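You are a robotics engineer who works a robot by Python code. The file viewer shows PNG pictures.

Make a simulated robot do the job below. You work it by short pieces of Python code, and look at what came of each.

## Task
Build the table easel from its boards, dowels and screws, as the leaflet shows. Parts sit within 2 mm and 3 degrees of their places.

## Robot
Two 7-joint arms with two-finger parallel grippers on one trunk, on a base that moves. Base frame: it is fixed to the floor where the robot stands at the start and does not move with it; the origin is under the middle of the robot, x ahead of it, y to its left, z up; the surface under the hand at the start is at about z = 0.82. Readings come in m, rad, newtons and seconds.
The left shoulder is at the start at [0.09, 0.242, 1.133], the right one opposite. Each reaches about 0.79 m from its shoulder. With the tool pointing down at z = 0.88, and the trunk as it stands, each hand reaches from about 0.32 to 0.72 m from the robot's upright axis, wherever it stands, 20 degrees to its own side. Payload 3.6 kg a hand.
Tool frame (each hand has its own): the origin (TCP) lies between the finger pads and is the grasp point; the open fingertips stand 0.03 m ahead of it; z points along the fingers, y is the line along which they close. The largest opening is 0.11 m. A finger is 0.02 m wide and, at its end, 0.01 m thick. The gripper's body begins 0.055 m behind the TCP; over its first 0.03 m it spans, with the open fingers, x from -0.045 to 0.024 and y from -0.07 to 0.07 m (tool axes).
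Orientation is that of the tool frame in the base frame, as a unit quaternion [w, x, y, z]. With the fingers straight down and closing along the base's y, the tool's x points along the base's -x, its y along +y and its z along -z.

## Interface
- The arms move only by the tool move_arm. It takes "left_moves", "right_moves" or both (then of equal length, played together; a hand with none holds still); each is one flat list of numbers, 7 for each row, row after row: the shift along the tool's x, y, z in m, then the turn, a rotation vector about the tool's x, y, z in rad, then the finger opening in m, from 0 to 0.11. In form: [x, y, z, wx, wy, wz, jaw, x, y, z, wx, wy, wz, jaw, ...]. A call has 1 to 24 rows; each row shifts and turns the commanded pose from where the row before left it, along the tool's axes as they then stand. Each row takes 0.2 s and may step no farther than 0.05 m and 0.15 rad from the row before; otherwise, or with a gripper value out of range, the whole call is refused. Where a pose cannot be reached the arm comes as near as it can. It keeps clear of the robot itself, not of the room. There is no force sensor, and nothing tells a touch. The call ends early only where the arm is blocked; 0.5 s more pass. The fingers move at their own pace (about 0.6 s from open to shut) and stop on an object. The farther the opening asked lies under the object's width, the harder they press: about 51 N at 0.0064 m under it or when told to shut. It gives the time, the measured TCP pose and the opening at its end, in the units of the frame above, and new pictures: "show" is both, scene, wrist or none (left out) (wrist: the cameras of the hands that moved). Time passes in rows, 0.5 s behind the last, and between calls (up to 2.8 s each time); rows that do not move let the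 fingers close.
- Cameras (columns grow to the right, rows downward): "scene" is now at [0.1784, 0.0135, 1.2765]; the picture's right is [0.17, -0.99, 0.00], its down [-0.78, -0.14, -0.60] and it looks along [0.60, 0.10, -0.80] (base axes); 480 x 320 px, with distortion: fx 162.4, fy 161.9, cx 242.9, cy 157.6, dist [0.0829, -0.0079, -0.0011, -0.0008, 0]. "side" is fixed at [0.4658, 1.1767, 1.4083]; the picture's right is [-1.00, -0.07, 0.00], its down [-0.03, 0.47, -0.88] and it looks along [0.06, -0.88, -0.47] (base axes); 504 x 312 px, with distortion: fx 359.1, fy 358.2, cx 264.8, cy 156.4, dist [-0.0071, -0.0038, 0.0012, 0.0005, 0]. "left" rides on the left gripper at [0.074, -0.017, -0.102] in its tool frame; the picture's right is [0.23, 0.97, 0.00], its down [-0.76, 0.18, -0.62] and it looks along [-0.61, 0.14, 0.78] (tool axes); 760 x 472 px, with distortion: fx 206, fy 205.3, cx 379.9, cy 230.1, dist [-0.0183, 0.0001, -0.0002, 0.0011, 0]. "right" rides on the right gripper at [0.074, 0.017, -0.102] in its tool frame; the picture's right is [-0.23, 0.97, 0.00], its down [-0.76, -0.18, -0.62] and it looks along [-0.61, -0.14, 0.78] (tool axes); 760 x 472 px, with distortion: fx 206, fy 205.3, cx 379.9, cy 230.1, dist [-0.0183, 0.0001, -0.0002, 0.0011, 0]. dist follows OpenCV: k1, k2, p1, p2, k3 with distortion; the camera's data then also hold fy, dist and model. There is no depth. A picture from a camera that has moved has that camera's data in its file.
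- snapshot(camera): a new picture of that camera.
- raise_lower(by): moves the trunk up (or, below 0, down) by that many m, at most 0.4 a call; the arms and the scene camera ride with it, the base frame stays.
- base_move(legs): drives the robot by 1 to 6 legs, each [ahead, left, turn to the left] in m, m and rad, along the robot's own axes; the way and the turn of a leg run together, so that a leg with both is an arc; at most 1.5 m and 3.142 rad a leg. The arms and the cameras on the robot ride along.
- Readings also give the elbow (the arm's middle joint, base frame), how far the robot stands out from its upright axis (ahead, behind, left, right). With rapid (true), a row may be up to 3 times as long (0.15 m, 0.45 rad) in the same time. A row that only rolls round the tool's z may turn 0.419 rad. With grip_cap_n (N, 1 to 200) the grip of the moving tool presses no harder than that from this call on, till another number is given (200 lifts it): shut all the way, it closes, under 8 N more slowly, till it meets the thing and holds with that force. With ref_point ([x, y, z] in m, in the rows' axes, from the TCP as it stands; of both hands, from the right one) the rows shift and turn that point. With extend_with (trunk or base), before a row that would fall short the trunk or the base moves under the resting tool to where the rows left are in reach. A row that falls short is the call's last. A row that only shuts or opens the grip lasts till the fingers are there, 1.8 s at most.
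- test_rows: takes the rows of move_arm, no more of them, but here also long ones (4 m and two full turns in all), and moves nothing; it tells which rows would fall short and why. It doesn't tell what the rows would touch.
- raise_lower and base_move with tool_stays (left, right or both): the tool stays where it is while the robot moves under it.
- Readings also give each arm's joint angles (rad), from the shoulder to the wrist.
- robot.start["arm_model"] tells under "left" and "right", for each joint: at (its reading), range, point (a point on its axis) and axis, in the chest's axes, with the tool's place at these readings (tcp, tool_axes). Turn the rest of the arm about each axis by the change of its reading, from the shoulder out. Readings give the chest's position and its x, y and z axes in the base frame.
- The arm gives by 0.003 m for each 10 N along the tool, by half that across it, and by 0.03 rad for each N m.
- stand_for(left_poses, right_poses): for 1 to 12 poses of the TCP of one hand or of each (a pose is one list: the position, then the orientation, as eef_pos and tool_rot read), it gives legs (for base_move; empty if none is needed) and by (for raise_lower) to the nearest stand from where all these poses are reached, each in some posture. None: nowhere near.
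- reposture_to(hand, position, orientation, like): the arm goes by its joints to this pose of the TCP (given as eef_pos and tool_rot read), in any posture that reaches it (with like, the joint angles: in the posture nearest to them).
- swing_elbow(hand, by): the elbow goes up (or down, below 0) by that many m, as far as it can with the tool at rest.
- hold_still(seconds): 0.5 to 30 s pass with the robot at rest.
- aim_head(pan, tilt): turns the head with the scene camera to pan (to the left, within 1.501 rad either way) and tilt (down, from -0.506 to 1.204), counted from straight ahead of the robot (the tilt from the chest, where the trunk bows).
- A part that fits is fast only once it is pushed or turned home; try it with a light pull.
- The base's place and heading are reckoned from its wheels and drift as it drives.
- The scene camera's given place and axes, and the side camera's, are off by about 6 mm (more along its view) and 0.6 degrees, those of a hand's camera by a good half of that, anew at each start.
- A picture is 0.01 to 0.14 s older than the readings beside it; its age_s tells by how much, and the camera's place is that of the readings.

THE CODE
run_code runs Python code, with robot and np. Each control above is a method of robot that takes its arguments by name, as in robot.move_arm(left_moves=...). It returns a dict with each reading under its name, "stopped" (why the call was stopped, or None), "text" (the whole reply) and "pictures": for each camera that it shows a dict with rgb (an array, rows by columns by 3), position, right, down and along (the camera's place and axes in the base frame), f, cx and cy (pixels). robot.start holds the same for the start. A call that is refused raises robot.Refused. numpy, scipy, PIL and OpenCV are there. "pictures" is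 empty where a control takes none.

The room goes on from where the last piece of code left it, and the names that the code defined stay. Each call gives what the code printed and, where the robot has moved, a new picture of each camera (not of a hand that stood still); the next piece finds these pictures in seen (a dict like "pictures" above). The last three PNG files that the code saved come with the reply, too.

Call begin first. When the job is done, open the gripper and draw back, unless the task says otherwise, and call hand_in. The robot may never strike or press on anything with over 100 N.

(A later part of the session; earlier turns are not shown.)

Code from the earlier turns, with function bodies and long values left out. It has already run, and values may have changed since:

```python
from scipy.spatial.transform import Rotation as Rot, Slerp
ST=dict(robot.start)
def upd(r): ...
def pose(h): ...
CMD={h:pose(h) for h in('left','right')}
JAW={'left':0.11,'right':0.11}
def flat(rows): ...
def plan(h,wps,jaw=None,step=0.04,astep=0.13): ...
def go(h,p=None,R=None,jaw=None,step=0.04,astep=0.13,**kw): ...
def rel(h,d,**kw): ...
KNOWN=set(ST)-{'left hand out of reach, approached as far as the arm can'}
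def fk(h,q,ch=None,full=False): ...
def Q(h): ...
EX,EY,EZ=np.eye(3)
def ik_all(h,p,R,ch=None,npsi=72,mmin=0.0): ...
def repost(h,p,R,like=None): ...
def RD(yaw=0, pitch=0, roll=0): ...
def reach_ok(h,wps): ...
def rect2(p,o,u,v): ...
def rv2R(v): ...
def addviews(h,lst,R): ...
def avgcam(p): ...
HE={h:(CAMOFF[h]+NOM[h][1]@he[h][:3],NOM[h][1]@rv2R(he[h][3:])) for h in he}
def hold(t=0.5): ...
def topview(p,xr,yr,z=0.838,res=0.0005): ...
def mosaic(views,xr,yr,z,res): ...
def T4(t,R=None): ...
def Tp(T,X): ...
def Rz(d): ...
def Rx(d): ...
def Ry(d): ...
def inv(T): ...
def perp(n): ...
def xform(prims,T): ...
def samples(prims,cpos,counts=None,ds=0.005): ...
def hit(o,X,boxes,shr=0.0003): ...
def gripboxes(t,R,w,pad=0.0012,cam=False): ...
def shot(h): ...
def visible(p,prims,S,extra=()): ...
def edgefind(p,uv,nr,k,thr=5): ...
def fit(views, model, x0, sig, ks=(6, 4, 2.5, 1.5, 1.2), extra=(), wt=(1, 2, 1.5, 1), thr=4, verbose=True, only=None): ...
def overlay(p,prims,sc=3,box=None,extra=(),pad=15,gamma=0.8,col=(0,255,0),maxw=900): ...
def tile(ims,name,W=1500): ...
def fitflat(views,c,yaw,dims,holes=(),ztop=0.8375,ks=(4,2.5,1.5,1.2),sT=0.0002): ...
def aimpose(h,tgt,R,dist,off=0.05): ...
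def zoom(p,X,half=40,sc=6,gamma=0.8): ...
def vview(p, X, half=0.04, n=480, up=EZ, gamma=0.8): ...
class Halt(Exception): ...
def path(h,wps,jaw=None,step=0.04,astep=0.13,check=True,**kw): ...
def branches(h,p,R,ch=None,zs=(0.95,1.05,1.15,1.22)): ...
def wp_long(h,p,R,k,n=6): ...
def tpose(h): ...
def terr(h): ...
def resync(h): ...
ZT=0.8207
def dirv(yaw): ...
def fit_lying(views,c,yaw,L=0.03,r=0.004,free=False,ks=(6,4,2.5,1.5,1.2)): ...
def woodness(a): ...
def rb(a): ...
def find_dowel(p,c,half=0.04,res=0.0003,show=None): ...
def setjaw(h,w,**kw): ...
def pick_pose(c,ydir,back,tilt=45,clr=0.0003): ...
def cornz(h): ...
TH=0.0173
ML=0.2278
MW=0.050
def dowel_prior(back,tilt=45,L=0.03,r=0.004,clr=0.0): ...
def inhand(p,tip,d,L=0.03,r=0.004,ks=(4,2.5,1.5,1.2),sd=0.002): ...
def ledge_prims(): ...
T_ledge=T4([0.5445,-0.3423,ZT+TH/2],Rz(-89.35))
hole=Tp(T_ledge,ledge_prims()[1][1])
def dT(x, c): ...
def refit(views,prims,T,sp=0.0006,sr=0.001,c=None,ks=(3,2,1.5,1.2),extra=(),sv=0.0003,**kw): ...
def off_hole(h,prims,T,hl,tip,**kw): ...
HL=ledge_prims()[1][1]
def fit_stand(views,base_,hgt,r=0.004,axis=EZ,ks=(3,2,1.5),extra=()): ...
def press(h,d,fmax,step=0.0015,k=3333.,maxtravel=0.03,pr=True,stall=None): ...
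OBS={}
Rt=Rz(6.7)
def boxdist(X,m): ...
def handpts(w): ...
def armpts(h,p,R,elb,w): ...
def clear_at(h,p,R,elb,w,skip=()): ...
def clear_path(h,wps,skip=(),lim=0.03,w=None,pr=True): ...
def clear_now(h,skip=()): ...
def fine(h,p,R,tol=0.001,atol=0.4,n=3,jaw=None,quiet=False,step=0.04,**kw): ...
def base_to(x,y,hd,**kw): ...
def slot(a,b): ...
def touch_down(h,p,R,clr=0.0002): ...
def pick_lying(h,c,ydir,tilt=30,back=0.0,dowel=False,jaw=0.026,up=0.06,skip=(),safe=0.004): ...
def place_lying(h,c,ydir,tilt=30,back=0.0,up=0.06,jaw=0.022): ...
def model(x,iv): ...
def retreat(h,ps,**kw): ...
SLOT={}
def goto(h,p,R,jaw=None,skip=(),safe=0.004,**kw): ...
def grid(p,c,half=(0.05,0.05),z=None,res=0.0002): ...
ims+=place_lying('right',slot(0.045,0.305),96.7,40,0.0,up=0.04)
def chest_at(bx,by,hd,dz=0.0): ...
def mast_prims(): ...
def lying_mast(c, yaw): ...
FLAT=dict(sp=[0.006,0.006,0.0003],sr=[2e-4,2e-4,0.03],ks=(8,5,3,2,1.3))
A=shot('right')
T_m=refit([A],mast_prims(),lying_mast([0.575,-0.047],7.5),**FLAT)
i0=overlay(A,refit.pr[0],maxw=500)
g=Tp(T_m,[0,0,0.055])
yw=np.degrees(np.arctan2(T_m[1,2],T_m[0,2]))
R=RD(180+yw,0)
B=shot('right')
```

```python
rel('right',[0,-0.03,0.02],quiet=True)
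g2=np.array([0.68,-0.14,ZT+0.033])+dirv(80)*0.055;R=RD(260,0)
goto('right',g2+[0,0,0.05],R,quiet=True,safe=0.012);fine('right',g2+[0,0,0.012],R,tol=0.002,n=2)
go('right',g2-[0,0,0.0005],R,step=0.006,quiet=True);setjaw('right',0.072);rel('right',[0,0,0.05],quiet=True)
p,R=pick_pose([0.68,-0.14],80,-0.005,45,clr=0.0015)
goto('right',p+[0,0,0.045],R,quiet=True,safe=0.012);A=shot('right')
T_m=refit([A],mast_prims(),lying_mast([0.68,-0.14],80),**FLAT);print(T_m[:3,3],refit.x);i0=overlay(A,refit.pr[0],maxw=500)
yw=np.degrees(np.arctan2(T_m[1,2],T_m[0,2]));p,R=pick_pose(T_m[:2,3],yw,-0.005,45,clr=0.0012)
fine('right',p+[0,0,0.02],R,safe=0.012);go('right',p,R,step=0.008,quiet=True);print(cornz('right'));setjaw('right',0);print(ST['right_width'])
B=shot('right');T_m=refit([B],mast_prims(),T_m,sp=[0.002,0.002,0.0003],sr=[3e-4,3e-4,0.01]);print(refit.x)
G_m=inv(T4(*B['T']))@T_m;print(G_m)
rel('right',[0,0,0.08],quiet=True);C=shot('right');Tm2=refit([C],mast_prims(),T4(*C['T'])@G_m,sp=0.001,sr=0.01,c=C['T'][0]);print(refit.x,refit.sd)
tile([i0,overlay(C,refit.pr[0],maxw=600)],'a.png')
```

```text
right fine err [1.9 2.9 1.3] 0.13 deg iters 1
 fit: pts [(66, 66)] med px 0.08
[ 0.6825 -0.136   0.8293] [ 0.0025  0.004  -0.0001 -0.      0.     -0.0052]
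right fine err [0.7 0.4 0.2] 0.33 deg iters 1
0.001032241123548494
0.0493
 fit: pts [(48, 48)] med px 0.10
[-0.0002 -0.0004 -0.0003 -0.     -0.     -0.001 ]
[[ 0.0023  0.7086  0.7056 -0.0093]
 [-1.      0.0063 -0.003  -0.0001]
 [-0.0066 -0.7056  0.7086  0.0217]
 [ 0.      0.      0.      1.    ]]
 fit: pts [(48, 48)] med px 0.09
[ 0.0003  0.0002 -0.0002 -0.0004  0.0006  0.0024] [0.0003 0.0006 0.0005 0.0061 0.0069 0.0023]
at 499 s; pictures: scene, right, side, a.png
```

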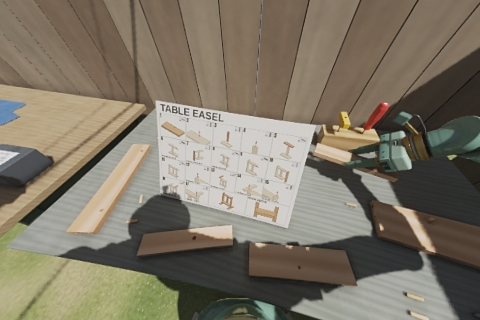

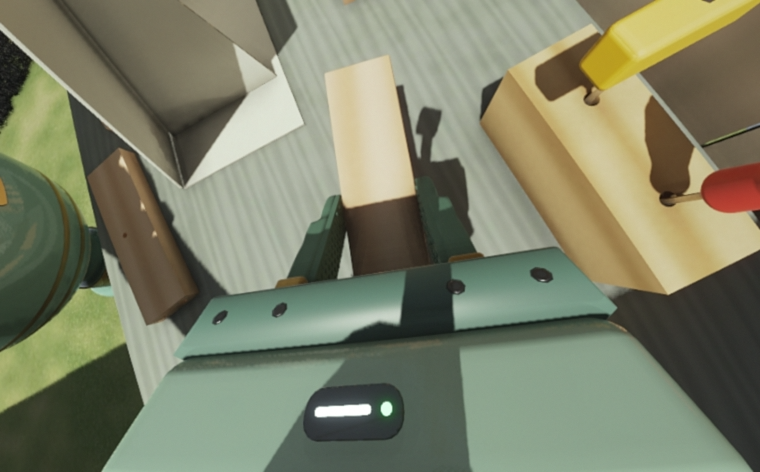

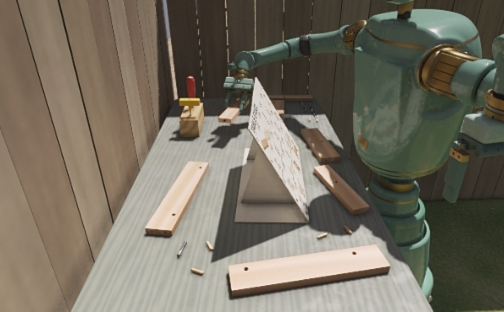

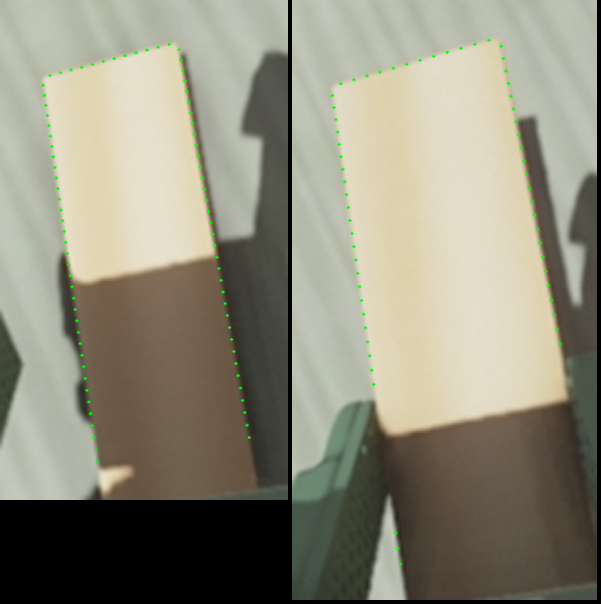

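```python
goto('right',[0.55,-0.27,1.02],RD(262,-45),quiet=True)
r=base_to(-0.03,-0.1,-10,tool_stays='right');print(pose('right')[0],Q('right'),ST['right_elbow'],pose('left')[0],Q('left'),ST['left_elbow'])
clear_now('right');clear_now('left')
```

```text
base [-0.0241, -0.1026, -0.165] None {}
[ 0.5479 -0.2713  1.02  ] [ 1.389  0.463 -1.037  1.251 -1.833  1.593 -1.408] [0.2681, -0.5131, 1.0973] [0.345  0.4277 1.1184] [-1.152  1.312  1.808  1.812 -2.812  2.862  0.267] [0.0897, 0.4378, 1.17]
  clear right {}
  clear left {}
at 509 s; pictures: scene, right, left, side
```

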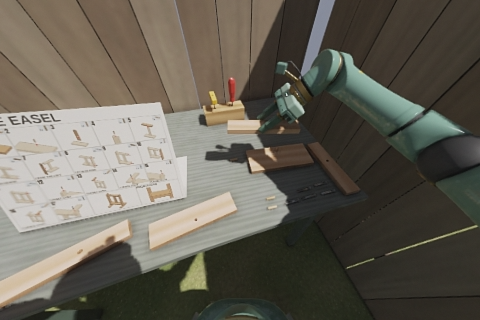

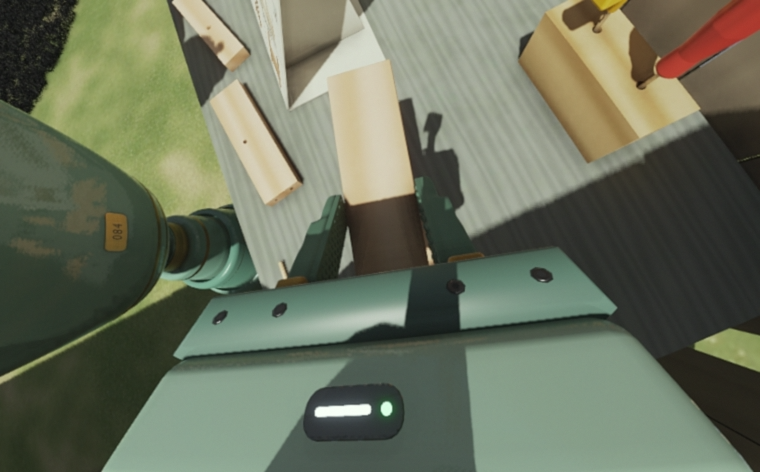

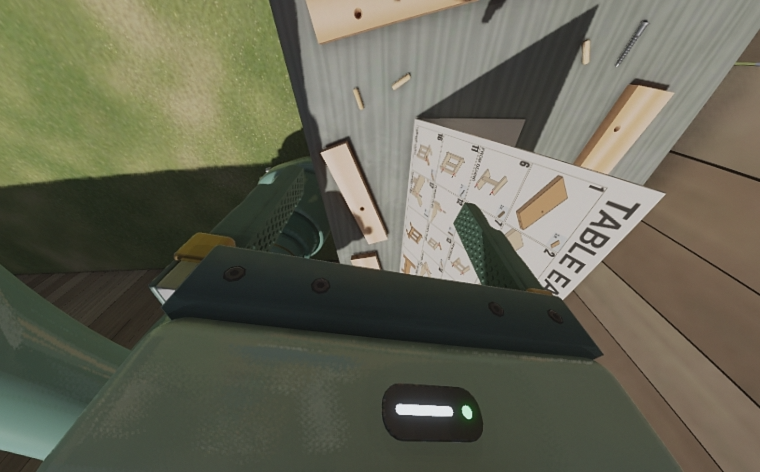

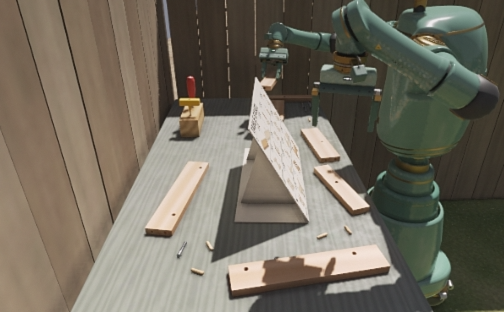

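```python
def campose(h,tgt,az,el,dist,look=8,roll=0):
    # camera sits at azimuth az (direction it looks in), elevation el above the target; camera below the tool when roll=0
    d=dirv(az)*np.cos(np.radians(el))-EZ*np.sin(np.radians(el));c=np.array(tgt)-d*dist
    R=RD(az,90-el-look) if roll==0 else RD(az+180,-(90-el+look))
    return c-R@HE[h][0],R
tg=np.array([0.578,-0.34,0.855])
for az in(-85,-65):
    for roll in(0,180):
        p,R=campose('left',tg,az,22,0.24,roll=roll);print(az,roll,p);branches('left',p,R)
Rm_up=np.array([[0,1,0],[1,0,0],[0,0,-1.]]).T  # mast frame: z down
for sgn in(1,-1):
    Rm_=Rz(0.65)@np.array([[0,sgn,0],[sgn,0,0],[0,0,-1.]]).T;Tt=T4(hole+[0,0,ML/2+0.04],Rm_)@inv(G_m);print(Tt[:3,2])
    if Tt[0,2]>0: RMU=Rm_;Tpre=Tt
print(reach_ok('right',[(Tpre[:3,3]+[0,0,0.02],Tpre[:3,:3]),(Tpre[:3,3]-[0,0,0.05],Tpre[:3,:3])]))
```

```text
-85 0 [ 0.5889 -0.2349  0.9565]
  s6 1 mg 0.74 [ 1.48  0.33 -1.57  1.14 -1.08  0.68  1.95] elb [0.39 0.15 1.1 ]
  s6 1 mg 0.66 [ 1.21  0.26 -1.04  1.14 -1.73  1.    2.02] elb [0.37 0.13 1.04]
  s6 1 mg 0.48 [ 1.01  0.07 -0.55  1.14 -2.27  1.35  1.87] elb [0.34 0.09 0.99]
  s6 1 mg 0.47 [ 1.75  0.26 -2.1   1.14 -0.14  0.53  1.46] elb [0.4  0.13 1.17]
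  s6 -1 mg 0.72 [ 1.34  0.32 -1.3   1.14  2.14 -0.83 -0.68] elb [0.38 0.15 1.07]
  s6 -1 mg 0.58 [ 1.1   0.18 -0.79  1.14  1.78 -1.18 -0.53] elb [0.36 0.12 1.01]
  s6 -1 mg 0.35 [ 0.96 -0.05 -0.33  1.14  1.51 -1.52 -0.51] elb [0.33 0.06 0.98]
  s6 -1 mg 0.26 [ 1.84  0.2  -2.3   1.14 -2.6  -0.55 -1.66] elb [0.4  0.11 1.2 ]
-85 180 [ 0.5454 -0.1972  0.854 ]
  s6 1 mg 0.83 [ 1.19  0.43 -1.59  1.14 -0.29  0.61 -2.13] elb [0.36 0.18 1.03]
  s6 1 mg 0.76 [ 0.9   0.36 -1.03  1.14 -1.15  0.79 -1.74] elb [0.32 0.17 0.97]
  s6 1 mg 0.56 [ 0.71  0.16 -0.53  1.14 -1.78  1.11 -1.69] elb [0.28 0.13 0.93]
  s6 1 mg 0.32 [ 1.46  0.35 -2.14  1.14  0.56  0.71 -2.68] elb [0.39 0.16 1.08]
  s6 -1 mg 0.67 [ 0.79  0.27 -0.77  1.14  2.16 -0.94  1.96] elb [0.3  0.15 0.94]
  s6 -1 mg 0.48 [ 1.41  0.38 -2.03  1.14 -2.38 -0.67  0.9 ] elb [0.38 0.17 1.07]
  s6 -1 mg 0.44 [ 0.65  0.04 -0.3   1.14  1.81 -1.29  2.1 ] elb [0.26 0.1  0.92]
  s6 -1 mg 0.17 [ 0.64 -0.23  0.15  1.14  1.53 -1.64  2.14] elb [0.24 0.03 0.92]
-65 0 [ 0.5523 -0.2375  0.9565]
  s6 1 mg 0.43 [ 1.58  0.42 -1.78  1.58 -2.43  0.38 -2.52] elb [0.4  0.18 1.13]
  s6 1 mg 0.27 [ 0.91  0.23 -0.8   1.58 -2.59  1.06  2.72] elb [0.32 0.14 0.97]
  s6 1 mg 0.24 [ 1.95  0.24 -2.33  1.58  2.61  0.26 -0.79] elb [0.4  0.13 1.23]
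  s6 -1 mg 0.84 [ 1.43  0.44 -1.56  1.58  1.04 -0.52  0.58] elb [0.39 0.18 1.09]
  s6 -1 mg 0.74 [ 1.06  0.34 -1.03  1.58  1.13 -0.88  0.26] elb [0.35 0.16 1.  ]
  s6 -1 mg 0.49 [ 0.79  0.09 -0.59  1.58  1.09 -1.22  0.04] elb [0.3  0.1  0.94]
  s6 -1 mg 0.47 [ 1.8   0.35 -2.09  1.58  0.33 -0.23  1.54] elb [0.4  0.15 1.19]
-65 180 [ 0.4985 -0.2169  0.854 ]
  s6 1 mg 0.81 [ 1.19  0.49 -1.76  1.57  2.04  0.35  2.07] elb [0.35 0.2  1.03]
  s6 1 mg 0.67 [ 0.54  0.29 -0.79  1.57 -2.19  0.45 -0.72] elb [0.23 0.17 0.9 ]
  s6 1 mg 0.40 [ 0.34 -0.01 -0.37  1.57 -2.34  0.84 -1.19] elb [0.17 0.1  0.88]
  s6 1 mg 0.28 [ 1.54  0.33 -2.28  1.57  1.9   0.74  2.4 ] elb [0.39 0.15 1.1 ]
  s6 -1 mg 0.90 [ 1.07  0.5  -1.58  1.57 -0.8  -0.24 -1.19] elb [0.34 0.21 1.  ]
  s6 -1 mg 0.52 [ 0.41  0.12 -0.53  1.57  1.24 -0.69  2.47] elb [0.2  0.13 0.88]
  s6 -1 mg 0.43 [ 1.45  0.39 -2.14  1.57 -0.91 -0.62 -0.49] elb [0.38 0.17 1.08]
  s6 -1 mg 0.19 [ 0.29 -0.21 -0.15  1.57  1.21 -1.07  2.28] elb [0.15 0.04 0.88]
[-0.7055 -0.0146 -0.7086]
[ 0.7055  0.0146 -0.7086]
(True, 'every row is in reach')
at 509 s; pictures: scene, side
```

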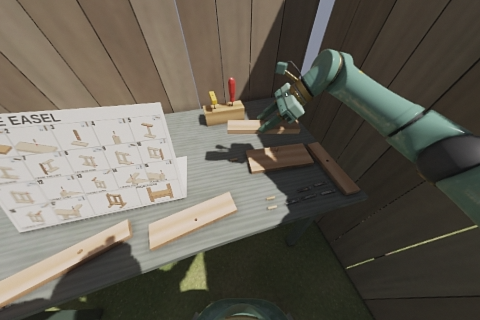

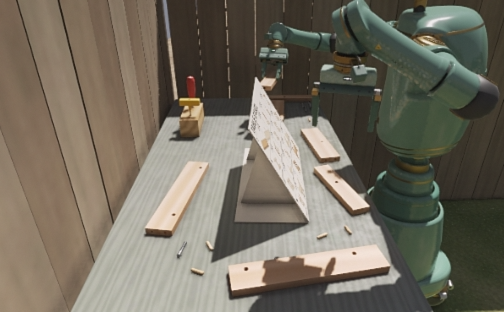

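```python
goto('right',Tpre[:3,3]+[0,0,0.02],Tpre[:3,:3]);print(Q('right'),ST['right_elbow'])
pl,Rl_=campose('left',tg,-72,22,0.29)
pm=np.array([0.36,0.12,1.12]);Rm_=RD(-40,45);o=[x for x in ik_all('left',pm,Rm_) if x[1][5]<0 and x[1][2]<0 and x[2][2]>1.03]
b=max(o,key=lambda x:x[0]) if o else None;print(b)
pm=np.array([0.38,0.05,1.12]);branches('left',pm,Rm_)
print(robot.test_rows(left_moves=flat(plan('left',[([0.3,0.35,1.15],RD(-60,20)),(pm,Rm_)],step=0.1,astep=0.3)))['text'])
```

```text
right at [ 0.5531 -0.3429  1.0209] w 0.0493 err mm [-1.1 -0.7  0.1] deg [0.11 0.21 0.1 ]
[ 1.728  0.695 -1.635  1.845 -2.651  1.304 -2.349] [0.2368, -0.5732, 1.1716]
None
  s6 1 none
  s6 -1 none
left hand would fall short: row 6, 7 (row 6: joint 4 at its end (1 is at the shoulder); short by 0.036 m and 0.07 rad; the last pose is in reach with the trunk moved by -0.15 m; with extend_with the robot looks for a place from which the rows are in reach)
at 512 s; pictures: scene, right, side
```

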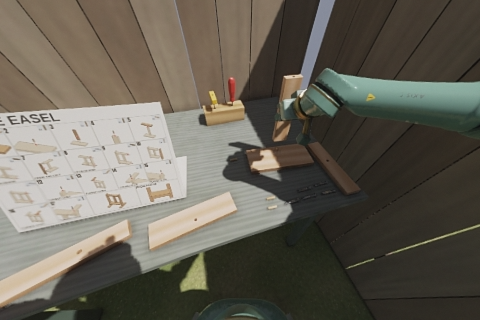

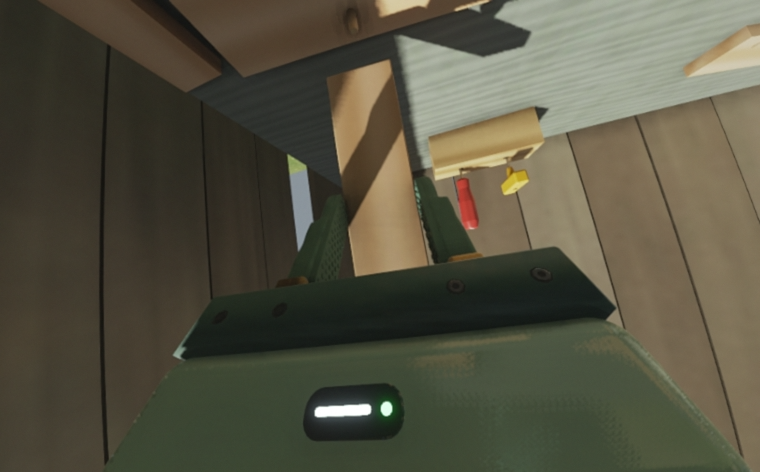

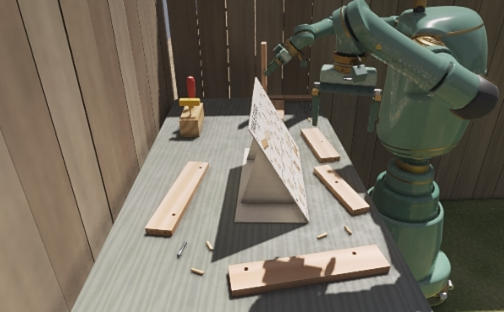

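```python
pl,Rl_=campose('left',tg,-82,22,0.29);print(pl)
wps=[([0.41,0.15,1.13],RD(-85,0)),([0.46,-0.06,1.08],RD(-82,25)),(pl,Rl_)]
print(reach_ok('left',wps));print(clear_path('left',wps,lim=0.08))
```

```text
[ 0.5769 -0.1886  0.9752]
(False, 'left hand would fall short: row 6 (row 6: joint 1, 2 at its end (1 is at the shoulder); short by 0.06 m and 0.192 rad; another posture of the arm reaches the last pose; with extend_with the robot looks for a place from which the rows are in reach)')
  near {'leaflet': (-0.013, 'fore', [0.58, -0.19, 0.98])}
-0.013
at 512 s; pictures: scene, side
```

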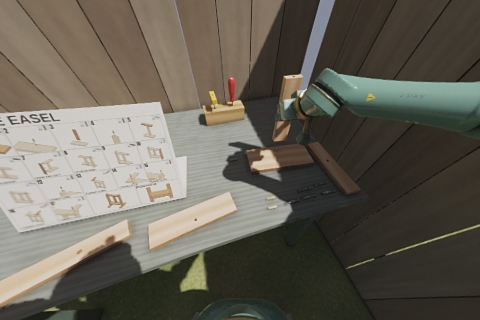

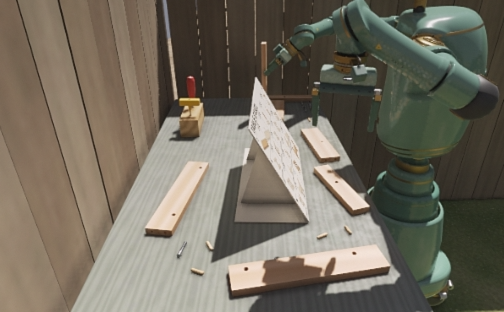

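```python
pm=np.array([0.33,0.36,1.12]);Rm_=RD(-60,0);branches('left',pm,Rm_)
o=[x for x in ik_all('left',pm,Rm_,npsi=120) if x[1][2]<-1 and x[1][0]>1 and x[1][5]>0];b=max(o,key=lambda x:x[0]);print(b)
repost('left',pm,Rm_,b[1]);print(ST['left_elbow'])
pl,Rl_=campose('left',tg,-55,22,0.29);print(pl)
wps=[([0.41,0.12,1.12],RD(-70,0)),([0.45,-0.1,1.05],RD(-65,25)),(pl,Rl_)]
print(reach_ok('left',wps));print(clear_path('left',wps,lim=0.08))
```

```text
s6 1 mg 0.46 [ 1.43  1.92 -0.9   2.06 -2.18  2.37  1.58] elb [0.07 0.43 1.22]
  s6 1 mg 0.39 [ 1.8  -0.01  1.17  2.06  0.38  2.42 -0.77] elb [0.4  0.1  1.21]
  s6 1 mg 0.32 [ 0.81  2.24 -0.65  2.06 -1.58  1.72  1.76] elb [0.04 0.39 1.34]
  s6 1 mg 0.32 [ 2.65 -0.07  1.83  2.06  0.38  1.29  0.26] elb [0.28 0.1  1.42]
  s6 -1 mg 0.39 [ 1.8  -0.01  1.17  2.06 -0.91 -2.42 -2.06] elb [0.4  0.1  1.21]
  s6 -1 mg 0.32 [ 2.65 -0.07  1.83  2.06 -2.04 -1.29 -2.16] elb [0.28 0.1  1.42]
  s6 -1 mg 0.29 [ 2.22 -0.11  1.49  2.06 -1.52 -1.76 -2.27] elb [0.36 0.07 1.33]
  s6 -1 mg 0.25 [ 0.85  2.21 -0.66  2.06  2.61 -1.78 -0.28] elb [0.04 0.4  1.32]
(0.31757989378305496, array([ 1.6541,  1.8737, -1.0575,  2.0554, -2.3516,  2.5448,  1.4744]), array([0.0749, 0.437 , 1.197 ]), np.float64(1.0995574287564276))
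left repost None {} [-0.918  1.302  1.538  2.068 -2.73   2.834  1.244] err [ 0.2 -0.7  0.1] [ 0.07  0.36 -0.41]
[0.088, 0.438, 1.1749]
[ 0.5083 -0.2056  0.9752]
(False, 'left hand would fall short: row 4, 5, 6 (row 4: joint 1, 7 at its end (1 is at the shoulder); short by 0.06 m and 0.105 rad; another posture of the arm reaches the last pose; with extend_with the robot looks for a place from which the rows are in reach)')
  near {'leaflet': (0.049, 'hand', [0.42, 0.06, 1.1])}
0.049
at 518 s; pictures: scene, left, side
```

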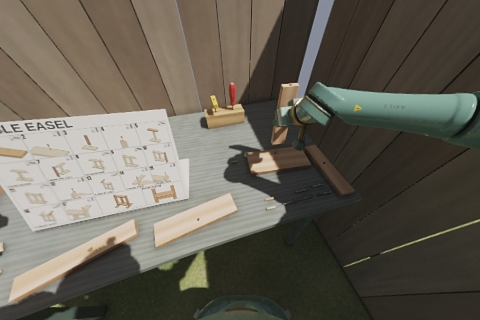

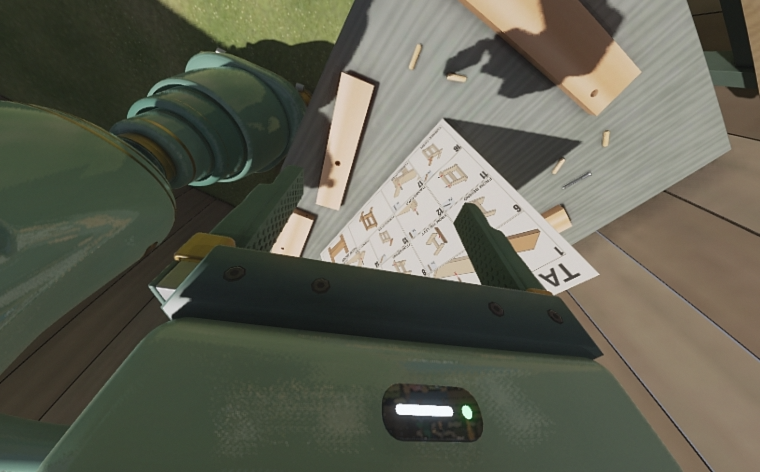

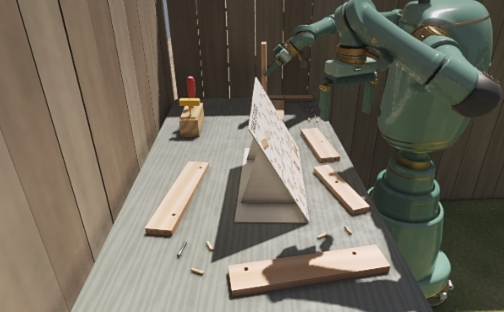

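```python
for via in ([([0.34,0.3,0.97],RD(-50,20)),([0.40,0.05,0.97],RD(-60,35))],[([0.36,0.3,0.95],RD(-60,0)),([0.42,0.0,0.96],RD(-65,30))],[([0.33,0.2,0.95],RD(-70,30)),([0.40,-0.05,0.96],RD(-65,45))]):
    wps=via+[(pl,Rl_)];print(reach_ok('left',wps),clear_path('left',wps,lim=0.05))
print(ST['chest position'],terr('right'))
```

```text
near {'leaflet': (0.004, 'hand', [0.42, -0.01, 0.97])}
(False, 'left hand would fall short: row 6 (row 6: joint 5, 7 at its end (1 is at the shoulder); short by 0.036 m and 0.052 rad; another posture of the arm reaches the last pose; with extend_with the robot looks for a place from which the rows are in reach)') 0.004
  near {'leaflet': (0.001, 'hand', [0.42, 0.0, 0.96])}
(False, 'left hand would fall short: row 7 (row 7: joint 5, 7 at its end (1 is at the shoulder); short by 0.027 m and 0.07 rad; another posture of the arm reaches the last pose; with extend_with the robot looks for a place from which the rows are in reach)') 0.001
  near {'leaflet': (0.017, 'hand', [0.36, 0.08, 0.96])}
(False, 'left hand would fall short: row 6 (row 6: joint 5, 7 at its end (1 is at the shoulder); short by 0.036 m and 0.07 rad; another posture of the arm reaches the last pose; with extend_with the robot looks for a place from which the rows are in reach)') 0.017
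[0.0233, -0.1082, 1.2052] (array([0.1, 0.3, 0.3]), array([ 0.15, -0.05,  0.01]))
at 518 s; pictures: scene, side
```

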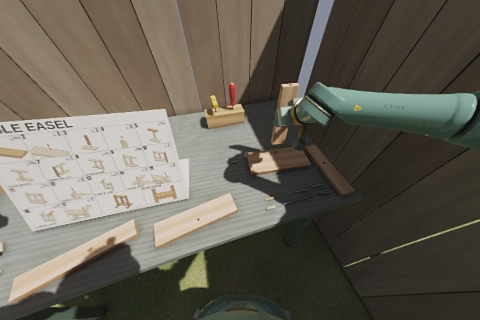

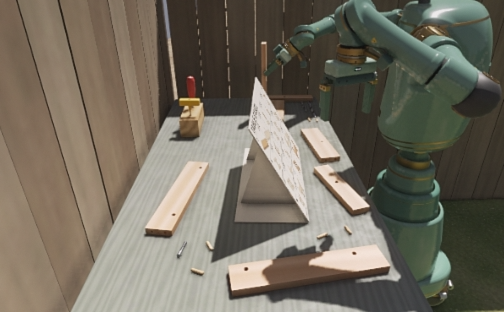

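```python
wps=[([0.31,0.2,0.96],RD(-70,25)),([0.36,-0.06,0.97],RD(-70,40)),([0.44,-0.16,1.0],RD(-70,50))]
print(reach_ok('left',wps),clear_path('left',wps,lim=0.05))
r=path('left',wps,jaw=0.11);print(Q('left'),ST['left_elbow']);clear_now('left')
branches('left',*CMD['left']);branches('left',pl,Rl_);print(reach_ok('left',[(pl,Rl_)]))
```

```text
near {'leaflet': (0.049, 'hand', [0.34, 0.07, 0.96])}
(False, 'left hand would fall short: row 3, 4 (row 3: joint 4 at its end (1 is at the shoulder); short by 0.066 m and 0.052 rad; another posture of the arm reaches the last pose; with extend_with the robot looks for a place from which the rows are in reach)') 0.049
Traceback (most recent call last):
  File "code75", line 4, in <module>
    r=path('left',wps,jaw=0.11);print(Q('left'),ST['left_elbow']);clear_now('left')
  File "code29", line 9, in path
    if not t.startswith('every'): raise Halt(t)
                                  ^^^^^^^^^^^^^
Halt: left hand would fall short: row 8, 9 (row 8: joint 4 at its end (1 is at the shoulder); short by 0.009 m and 0.017 rad; another posture of the arm reaches the last pose; with extend_with the robot looks for a place from which the rows are in reach)
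at 518 s; pictures: scene, side
```

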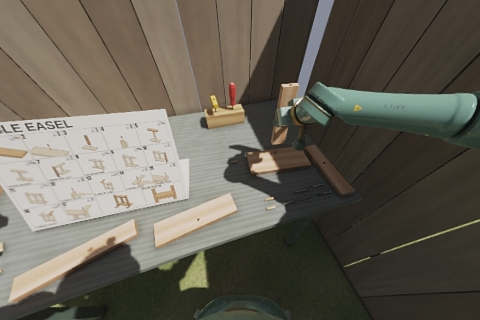

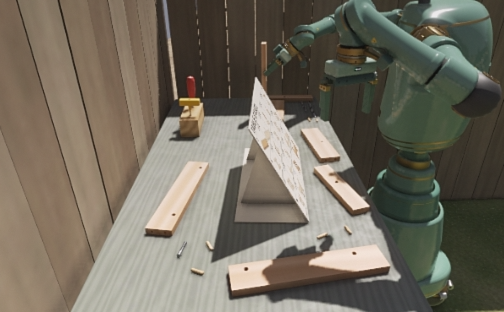

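```python
def first_ok(h,cands,safe=0.02,run=True,**kw):
    for wps in cands:
        c=clear_path(h,wps,pr=False,**kw)
        if c<safe: print('clear',round(c,3));continue
        rows=plan(h,wps)
        if len(rows)>24: rows=plan(h,wps,step=0.07,astep=0.2)
        if len(rows)>24: rows=plan(h,wps,step=0.15,astep=0.4)
        t=robot.test_rows(**{h+'_moves':flat(rows)})['text']
        if t.startswith('every'):
            print('ok, clearance',round(c,3))
            if run:
                r=path(h,wps,check=False)
                if r['bad']: raise Halt('ended early')
            return wps
        print(t[:130])
    raise Halt('no way')
first_ok('left',[[([0.33,0.22,z],RD(-45,15)),([x,-0.02,z+0.01],RD(-50,25)),([0.45,-0.16,0.99],RD(-68,45))] for z in(0.93,0.91) for x in(0.375,0.39)]);print(Q('left'),ST['left_elbow']);clear_now('left')
branches('left',*CMD['left']);branches('left',pl,Rl_);print(reach_ok('left',[(pl,Rl_)]))
```

```text
left hand would fall short: row 13 (row 13: joint 5, 7 at its end (1 is at the shoulder); short by 0.025 m and 0.017 rad; another 
clear 0.015
left hand would fall short: row 14 (row 14: joint 5, 7 at its end (1 is at the shoulder); short by 0.034 m and 0.035 rad; another 
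clear 0.013
Traceback (most recent call last):
  File "code76", line 18, in <module>
    first_ok('left',[[([0.33,0.22,z],RD(-45,15)),([x,-0.02,z+0.01],RD(-50,25)),([0.45,-0.16,0.99],RD(-68,45))] for z in(0.93,0.91) for x in(0.375,0.39)]);print(Q('left'),ST['left_elbow']);clear_now('left')
    ~~~~~~~~^^^^^^^^^^^^^^^^^^^^^^^^^^^^^^^^^^^^^^^^^^^^^^^^^^^^^^^^^^^^^^^^^^^^^^^^^^^^^^^^^^^^^^^^^^^^^^^^^^^^^^^^^^^^^^^^^^^^^^^^^^^^^^^^^^^^^^^^^^^^^
  File "code76", line 17, in first_ok
    raise Halt('no way')
Halt: no way
at 518 s; pictures: scene, side
```

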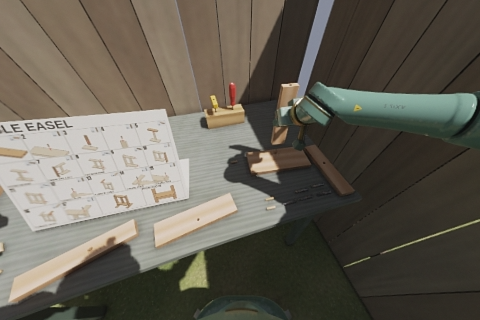

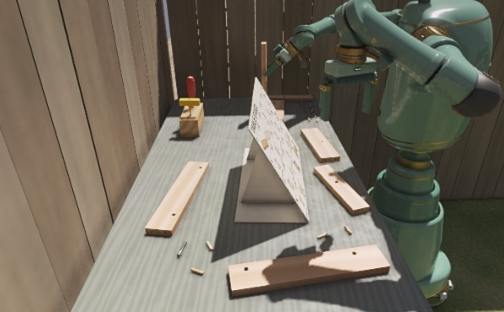

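```python
first_ok('left',[[([0.33,0.22,0.93],RD(-45,15)),([0.375,-0.02,0.94],RD(-50,25)),([0.44,-0.15,0.97],RD(-75,t))] for t in(35,25)]);print(Q('left'),ST['left_elbow'],ST['chest position']);clear_now('left')
branches('left',*CMD['left']);branches('left',pl,Rl_);print(reach_ok('left',[(pl,Rl_)]))
```

```text
left hand would fall short: row 13 (row 13: joint 5, 7 at its end (1 is at the shoulder); short by 0.025 m and 0.017 rad; another 
left hand would fall short: row 13 (row 13: joint 5, 7 at its end (1 is at the shoulder); short by 0.025 m and 0.017 rad; another 
Traceback (most recent call last):
  File "code77", line 2, in <module>
    first_ok('left',[[([0.33,0.22,0.93],RD(-45,15)),([0.375,-0.02,0.94],RD(-50,25)),([0.44,-0.15,0.97],RD(-75,t))] for t in(35,25)]);print(Q('left'),ST['left_elbow'],ST['chest position']);clear_now('left')
    ~~~~~~~~^^^^^^^^^^^^^^^^^^^^^^^^^^^^^^^^^^^^^^^^^^^^^^^^^^^^^^^^^^^^^^^^^^^^^^^^^^^^^^^^^^^^^^^^^^^^^^^^^^^^^^^^^^^^^^^^^^^^^^^^
  File "code76", line 17, in first_ok
    raise Halt('no way')
Halt: no way
at 518 s; pictures: scene, side
```

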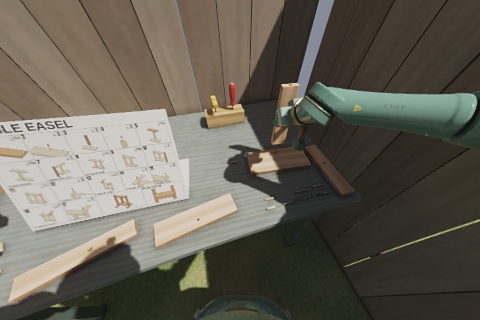

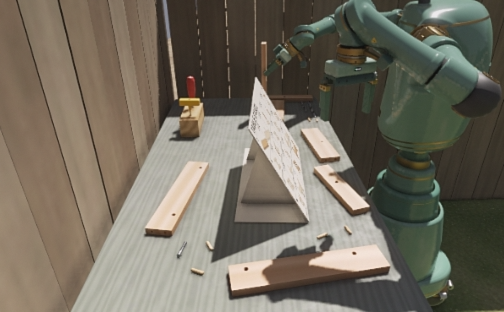

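```python
pm=np.array([0.27,0.5,0.97]);Rm_=RD(10,40)
o=[x for x in ik_all('left',pm,Rm_,npsi=120) if x[1][5]<0 and x[1][1]<1.3];b=max(o,key=lambda x:x[0]);print(b)
goto('left',[0.24,0.46,1.03],RD(-20,0),quiet=True);print(Q('left'))
repost('left',pm,Rm_,b[1]);print(ST['left_elbow'],ST['chest position'],terr('right'))
cands=[[([0.35,0.22,z],RD(-35,a)),([x,-0.04,z+0.01],RD(-45,a)),(pl,Rl_)] for a in(25,15) for z in(0.93,0.91) for x in(0.38,)]
first_ok('left',cands);print(Q('left'),ST['left_elbow'],ST['chest position']);clear_now('left')
```

```text
(0.491460323940633, array([ 2.2107,  0.73  ,  1.8408,  2.0218, -0.677 , -1.6825, -2.028 ]), array([0.308 , 0.3215, 1.3   ]), np.float64(-3.141592653589793))
[-1.009  0.887  1.489  2.016 -2.674  2.477  1.744]
left repost None {} [ 2.189  0.733  1.848  2.014 -0.665 -1.696 -2.018] err [-0.3 -1.   1.6] [-0.1   0.1  -0.03]
[0.3075, 0.3228, 1.2971] [0.0218, -0.109, 1.2074] (array([-0. ,  0.3,  0.7]), array([ 0.16, -0.06, -0.  ]))
clear 0.017
clear 0.017
left hand would fall short: row 11, 12, 13, 14, 15, 16, 17, 18, 19, 20, 21, 22 (row 11: joint 2, 3 at its end (1 is at the shoulde
left hand would fall short: row 11, 12, 13, 14, 15, 16, 17, 18, 19, 20, 21, 22 (row 11: joint 2, 3 at its end (1 is at the shoulde
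Traceback (most recent call last):
  File "code78", line 7, in <module>
    first_ok('left',cands);print(Q('left'),ST['left_elbow'],ST['chest position']);clear_now('left')
    ~~~~~~~~^^^^^^^^^^^^^^
  File "code76", line 17, in first_ok
    raise Halt('no way')
Halt: no way
at 527 s; pictures: scene, left, side
```

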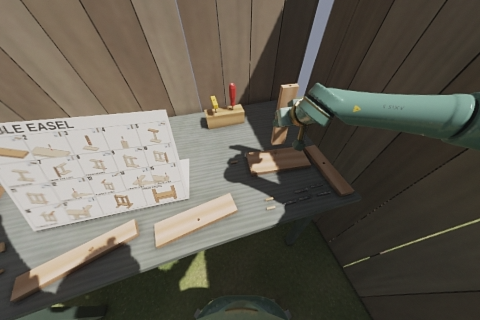

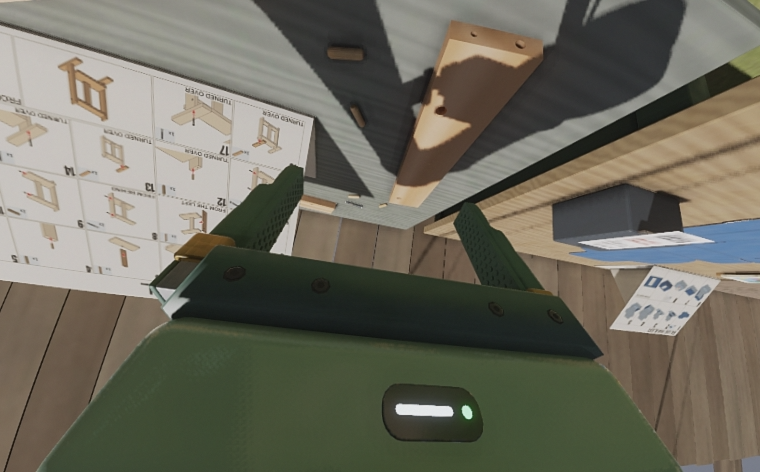

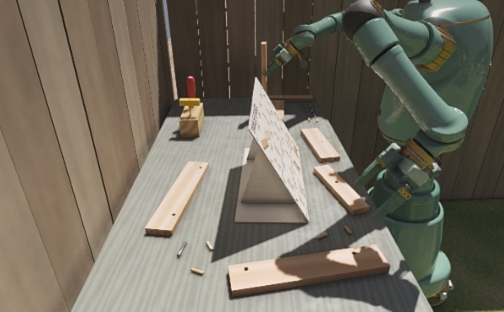

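```python
OBS['table2']=[('box',T4(np.array([0.18,0.77,ZT+0.0])+Rt@[0.35,0.5,0],Rt),(0.7,1.0,0.12))]
def jclear(h,q1,skip=()):
    q0=Q(h);worst={};dev=0;p0=fk(h,q0)[0];p1=fk(h,q1)[0];low=0
    for t in np.linspace(0,1,30):
        p,R,pts,_=fk(h,q0+(q1-q0)*t,full=True)
        u=(p1-p0)/max(np.linalg.norm(p1-p0),1e-6);s_=np.clip((p-p0)@u,0,np.linalg.norm(p1-p0));dev=max(dev,np.linalg.norm(p-p0-u*s_));low=max(low,min(p0[2],p1[2])-p[2])
        for k,v in clear_at(h,p,R,pts[3],JAW[h],skip).items():
            if k not in worst or v[0]<worst[k]:worst[k]=round(v[0],3)
    return min(worst.values()),round(dev,3),round(low,3),min(worst,key=worst.get)
def natural(h,p,R,s6,ch=None):
    return [x for x in ik_all(h,p,R,ch,npsi=120) if x[1][5]*s6>0 and x[1][0]>-0.2 and x[1][2]<0.3]
for pm,Rm_ in[([0.27,0.42,0.97],RD(-10,40)),([0.25,0.35,1.0],RD(-20,30)),([0.30,0.3,1.0],RD(-20,30)),([0.3,0.5,1.0],RD(0,50))]:
    o=natural('left',pm,Rm_,-1);o.sort(key=lambda x:-x[0])
    for x in o[:30:10]: print(pm,round(x[0],2),x[1].round(2),jclear('left',x[1]))
```

```text
[0.27, 0.42, 0.97] 0.25 [ 0.34  2.31 -1.58  2.16 -1.7  -0.6  -2.67] (0.02, np.float64(0.692), 0, 'leaflet')
[0.27, 0.42, 0.97] 0.24 [ 0.66  2.33 -1.68  2.16 -2.12 -0.35 -2.47] (0.042, np.float64(0.704), np.float64(0.0), 'leaflet')
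[0.27, 0.42, 0.97] 0.15 [ 1.28  2.41 -1.84  2.16  2.26 -0.37 -0.74] (0.084, np.float64(0.724), np.float64(0.0), 'leaflet')
[0.25, 0.35, 1.0] 0.08 [ 0.86  2.49 -1.57  2.4   2.33 -0.32 -0.75] (0.081, np.float64(0.685), 0, 'leaflet')
[0.25, 0.35, 1.0] 0.06 [ 0.45  2.5  -1.48  2.4  -2.38 -0.27 -2.29] (0.068, np.float64(0.652), 0, 'leaflet')
[0.25, 0.35, 1.0] 0.03 [ 0.16  2.53 -1.43  2.4  -1.82 -0.51 -2.67] (0.059, np.float64(0.653), 0, 'leaflet')
[0.3, 0.3, 1.0] 0.02 [ 2.52  2.54 -2.01  2.49  1.95 -1.98  0.5 ] (0.104, np.float64(0.667), 0, 'leaflet')
[0.3, 0.3, 1.0] 0.02 [ 1.94  2.36 -1.85  2.49  1.77 -1.32  0.33] (0.104, np.float64(0.694), 0, 'leaflet')
[0.3, 0.3, 1.0] 0.02 [ 1.24  2.3  -1.55  2.49  1.65 -0.71  0.24] (0.079, np.float64(0.702), 0, 'leaflet')
[0.3, 0.5, 1.0] 0.3 [ 0.27  2.27 -1.57  1.93 -1.54 -0.86 -2.44] (0.03, np.float64(0.673), 0, 'leaflet')
[0.3, 0.5, 1.0] 0.29 [ 0.59  2.28 -1.66  1.93 -1.84 -0.61 -2.4 ] (0.043, np.float64(0.694), 0, 'leaflet')
[0.3, 0.5, 1.0] 0.19 [ 1.37  2.37 -1.82  1.93  2.63 -0.37 -0.99] (0.09, np.float64(0.706), 0, 'leaflet')
at 527 s; pictures: none, as the robot has not moved
```

```python
def elbow(h,by):
    r=upd(robot.swing_elbow(hand=h,by=by));print('elbow',ST[h+'_elbow'],Q(h),r['stopped'],{k:v for k,v in r.items() if k not in KNOWN},terr(h));return r
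goto('left',[0.29,0.55,0.98],RD(20,55),quiet=True)
elbow('left',-0.35)
cands=[[([0.34,0.3,z],RD(-15,a+10)),([x,0.1,z+0.01],RD(-35,a)),([0.40,-0.08,z+0.02],RD(-45,a+5)),(pl,Rl_)] for a in(25,15) for z in(0.93,0.91) for x in(0.355,)]
first_ok('left',cands);print(Q('left'),ST['left_elbow'],ST['chest position']);clear_now('left')
```

```text
elbow [0.2903, 0.2657, 1.0036] [ 0.92   0.482  1.829  1.927  1.237 -2.705 -0.283] None {'left hand out of reach, approached as far as the arm can': 'row 1'} (array([-0.8, -1. ,  0.4]), array([-0.16,  0.22, -0.06]))
left hand would fall short: row 10, 11, 12, 13, 15 (row 10: joint 4 at its end (1 is at the shoulder); short by 0.028 m and 0.052 
left hand would fall short: row 11, 12, 13 (row 11: joint 4 at its end (1 is at the shoulder); short by 0.035 m and 0.07 rad; anot
left hand would fall short: row 11 (row 11: joint 4 at its end (1 is at the shoulder); short by 0.024 m and 0.035 rad; another pos
ok, clearance 0.021
NOTE {'left hand out of reach, approached as far as the arm can': 'row 11 (row 11: joint 4 at its end (1 is at the shoulder); short by 0.019 m and 0.035 rad)'}
STOPPED: None
left err [-158.819   393.26    -58.0472] [27.0991 30.7574 27.3911]
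left at [0.3495 0.1877 0.9172] w 0.11 err mm [0. 0. 0.] deg [0. 0. 0.]
Traceback (most recent call last):
  File "code80", line 7, in <module>
    first_ok('left',cands);print(Q('left'),ST['left_elbow'],ST['chest position']);clear_now('left')
    ~~~~~~~~^^^^^^^^^^^^^^
  File "code76", line 14, in first_ok
    if r['bad']: raise Halt('ended early')
                 ^^^^^^^^^^^^^^^^^^^^^^^^^
Halt: ended early
at 533 s; pictures: scene, left, side
```

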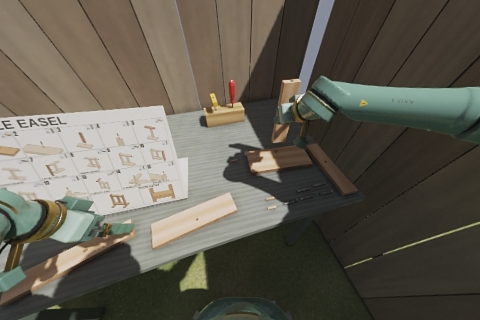

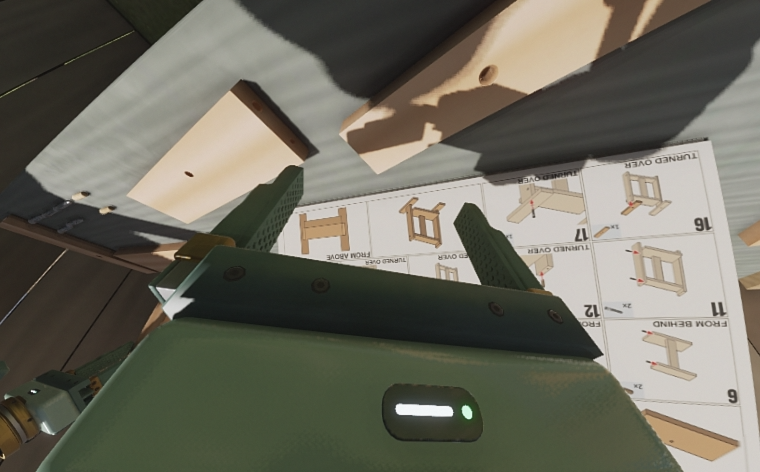

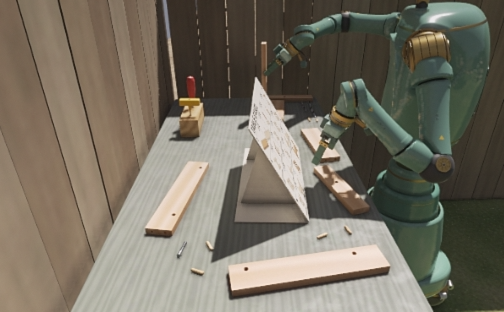

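```python
resync('left');print(Q('left'),ST['chest position'])
cands=[[([x,0.17,z],RD(-30,a)),([x+0.01,0.02,z],RD(-45,a)),([0.41,-0.1,z+0.03],RD(-50,a+15)),(pl,Rl_)] for a in(5,-5) for z in(0.91,0.93) for x in(0.36,0.345)]
first_ok('left',cands,safe=0.015);print(Q('left'),ST['left_elbow'],ST['chest position']);clear_now('left')
```

```text
[-0.14   0.559  0.384  2.512  1.747 -2.438  0.944] [0.0275, -0.111, 1.1919]
ok, clearance 0.019
left at [ 0.5098 -0.2077  0.9749] w 0.11 err mm [ 1.5 -2.1 -0.3] deg [ 0.12  0.56 -0.24]
[ 0.644  0.141 -0.604  1.878  0.867 -1.346  0.372] [0.2599, 0.1229, 0.9283] [0.0277, -0.1111, 1.192]
  clear left {'table': (0.048, 'fore')}
at 537 s; pictures: scene, left, side
```

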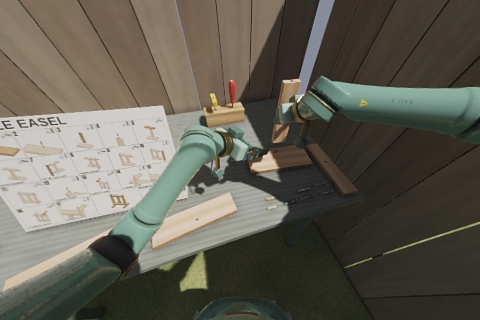

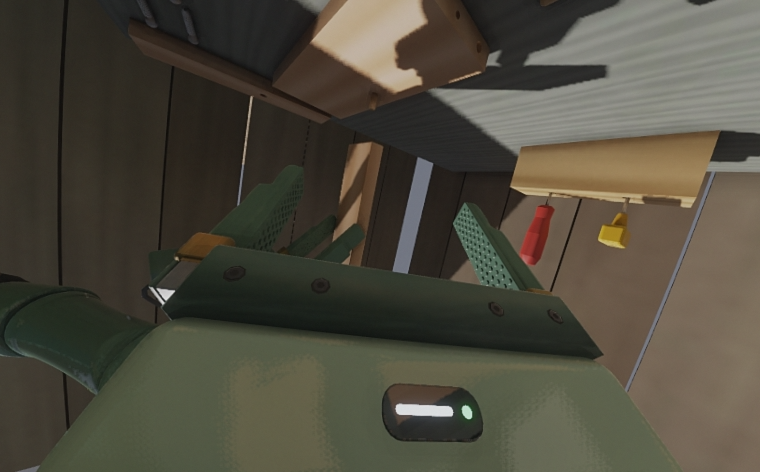

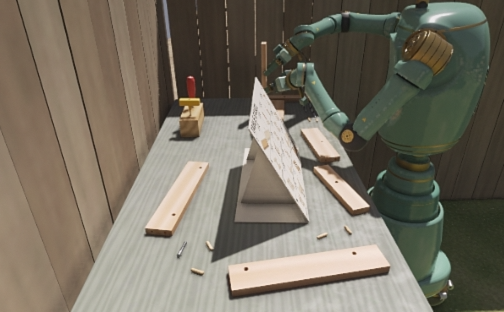

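```python
elbow('left',0.09)
def ledgeD(): return ledge_prims()+[('cyl',HL,HL+[0,0,0.018],0.004)]
def fit2(views,PA,TA,PB,TB,cA,cB,sA,sB,ks=(4,2.5,1.5,1.2),sv=(0.0006,0.001),verbose=False,extra=(),**kw):
    nv=len(views)
    def model(x,iv):
        pr=xform(PA,dT(x[:6],cA)@TA)+xform(PB,dT(x[6:12],cB)@TB)
        if iv>0: pr=xform(pr,dT(x[6+6*iv:12+6*iv],views[iv]['position']))
        return pr
    x=fit(views,model,np.zeros(6+6*nv),np.r_[sA,sB,([sv[0]]*3+[sv[1]]*3)*(nv-1)],ks=ks,verbose=verbose,extra=extra,**kw)
    fit2.x=x;fit2.pr=[model(x,i) for i in range(nv)];fit2.sd=fit.sd
    return dT(x[:6],cA)@TA,dT(x[6:12],cB)@TB
def rotdeg(Ra,Rb): return np.degrees(Rot.from_matrix(Ra@Rb.T).as_rotvec())
Lv_=shot('left');Rv_=shot('right')
T_ledge=refit([Lv_,Rv_],ledge_prims(),T_ledge,sp=[0.01,0.01,0.0003],sr=[1e-4,1e-4,0.03],ks=(14,9,5,3,2,1.3));print(refit.x,T_ledge[:3,3])
tile([overlay(Lv_,refit.pr[0],maxw=700),overlay(Rv_,refit.pr[1],maxw=700)],'b.png')
def mast_goal(TL): return TL@T4(HL+[0,0,ML/2],np.array([[-1,0,0],[0,1,0],[0,0,-1.]]).T if (TL[:3,0]@RMU[:,0])<0 else np.array([[1,0,0],[0,-1,0],[0,0,-1.]]).T)
Tt=T4([0,0,0.026])@mast_goal(T_ledge)@inv(G_m);fine('right',Tt[:3,3],Tt[:3,:3],skip=('dowel1',))
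def look_mast(show=False):
    Rv_=shot('right');Lv_=shot('left');Tm=T4(*Rv_['T'])@G_m
    TL,Tm2=fit2([Rv_,Lv_],ledgeD(),T_ledge,mast_prims(),Tm,Tp(T_ledge,HL),Rv_['T'][0],[.0007,.0007,.0005,.001,.001,.002],[.0004]*3+[.004]*3)
    e=Tp(TL,HL)-Tp(Tm2,[0,0,ML/2]);a=rotdeg(mast_goal(TL)[:3,:3],Tm2[:3,:3]);print(' need mm',(e*1000).round(2),'deg',a.round(2),'inhand',(fit2.x[6:12]*1000).round(1),'lag',((Rv_['T'][0]-CMD['right'][0])*1000).round(1))
    if show: tile([overlay(Rv_,fit2.pr[0],maxw=740),overlay(Lv_,fit2.pr[1],sc=5,box=(290,50,440,220))],'a.png')
    return e,a,TL,Tm2,Rv_
e,a,TL,Tm2,Rv_=look_mast(True)
```

```text
elbow [0.3338, 0.1983, 1.0099] [ 1.011  0.456 -1.108  1.883  0.806 -1.026  0.798] None {} (array([ 1.2, -2.1,  0.5]), array([-0.04, -0.03,  0.09]))
 fit: pts [(171, 187), (70, 79)] med px 0.11
[ 0.0021  0.0007 -0.0001  0.      0.      0.0043 -0.0002 -0.0006  0.0001  0.0002  0.0006 -0.0001] [ 0.5466 -0.3416  0.8293]
right fine err [ 0.8  1.2 -0.5] 0.51 deg iters 2
 need mm [ -2.39   0.12 -25.87] deg [0.57 0.21 0.15] inhand [ 1.9  0.8  0.6 -2.9 -8.4  1.6] lag [ 0.8  1.2 -0.5]
at 540 s; pictures: scene, right, side, b.png, a.png
```

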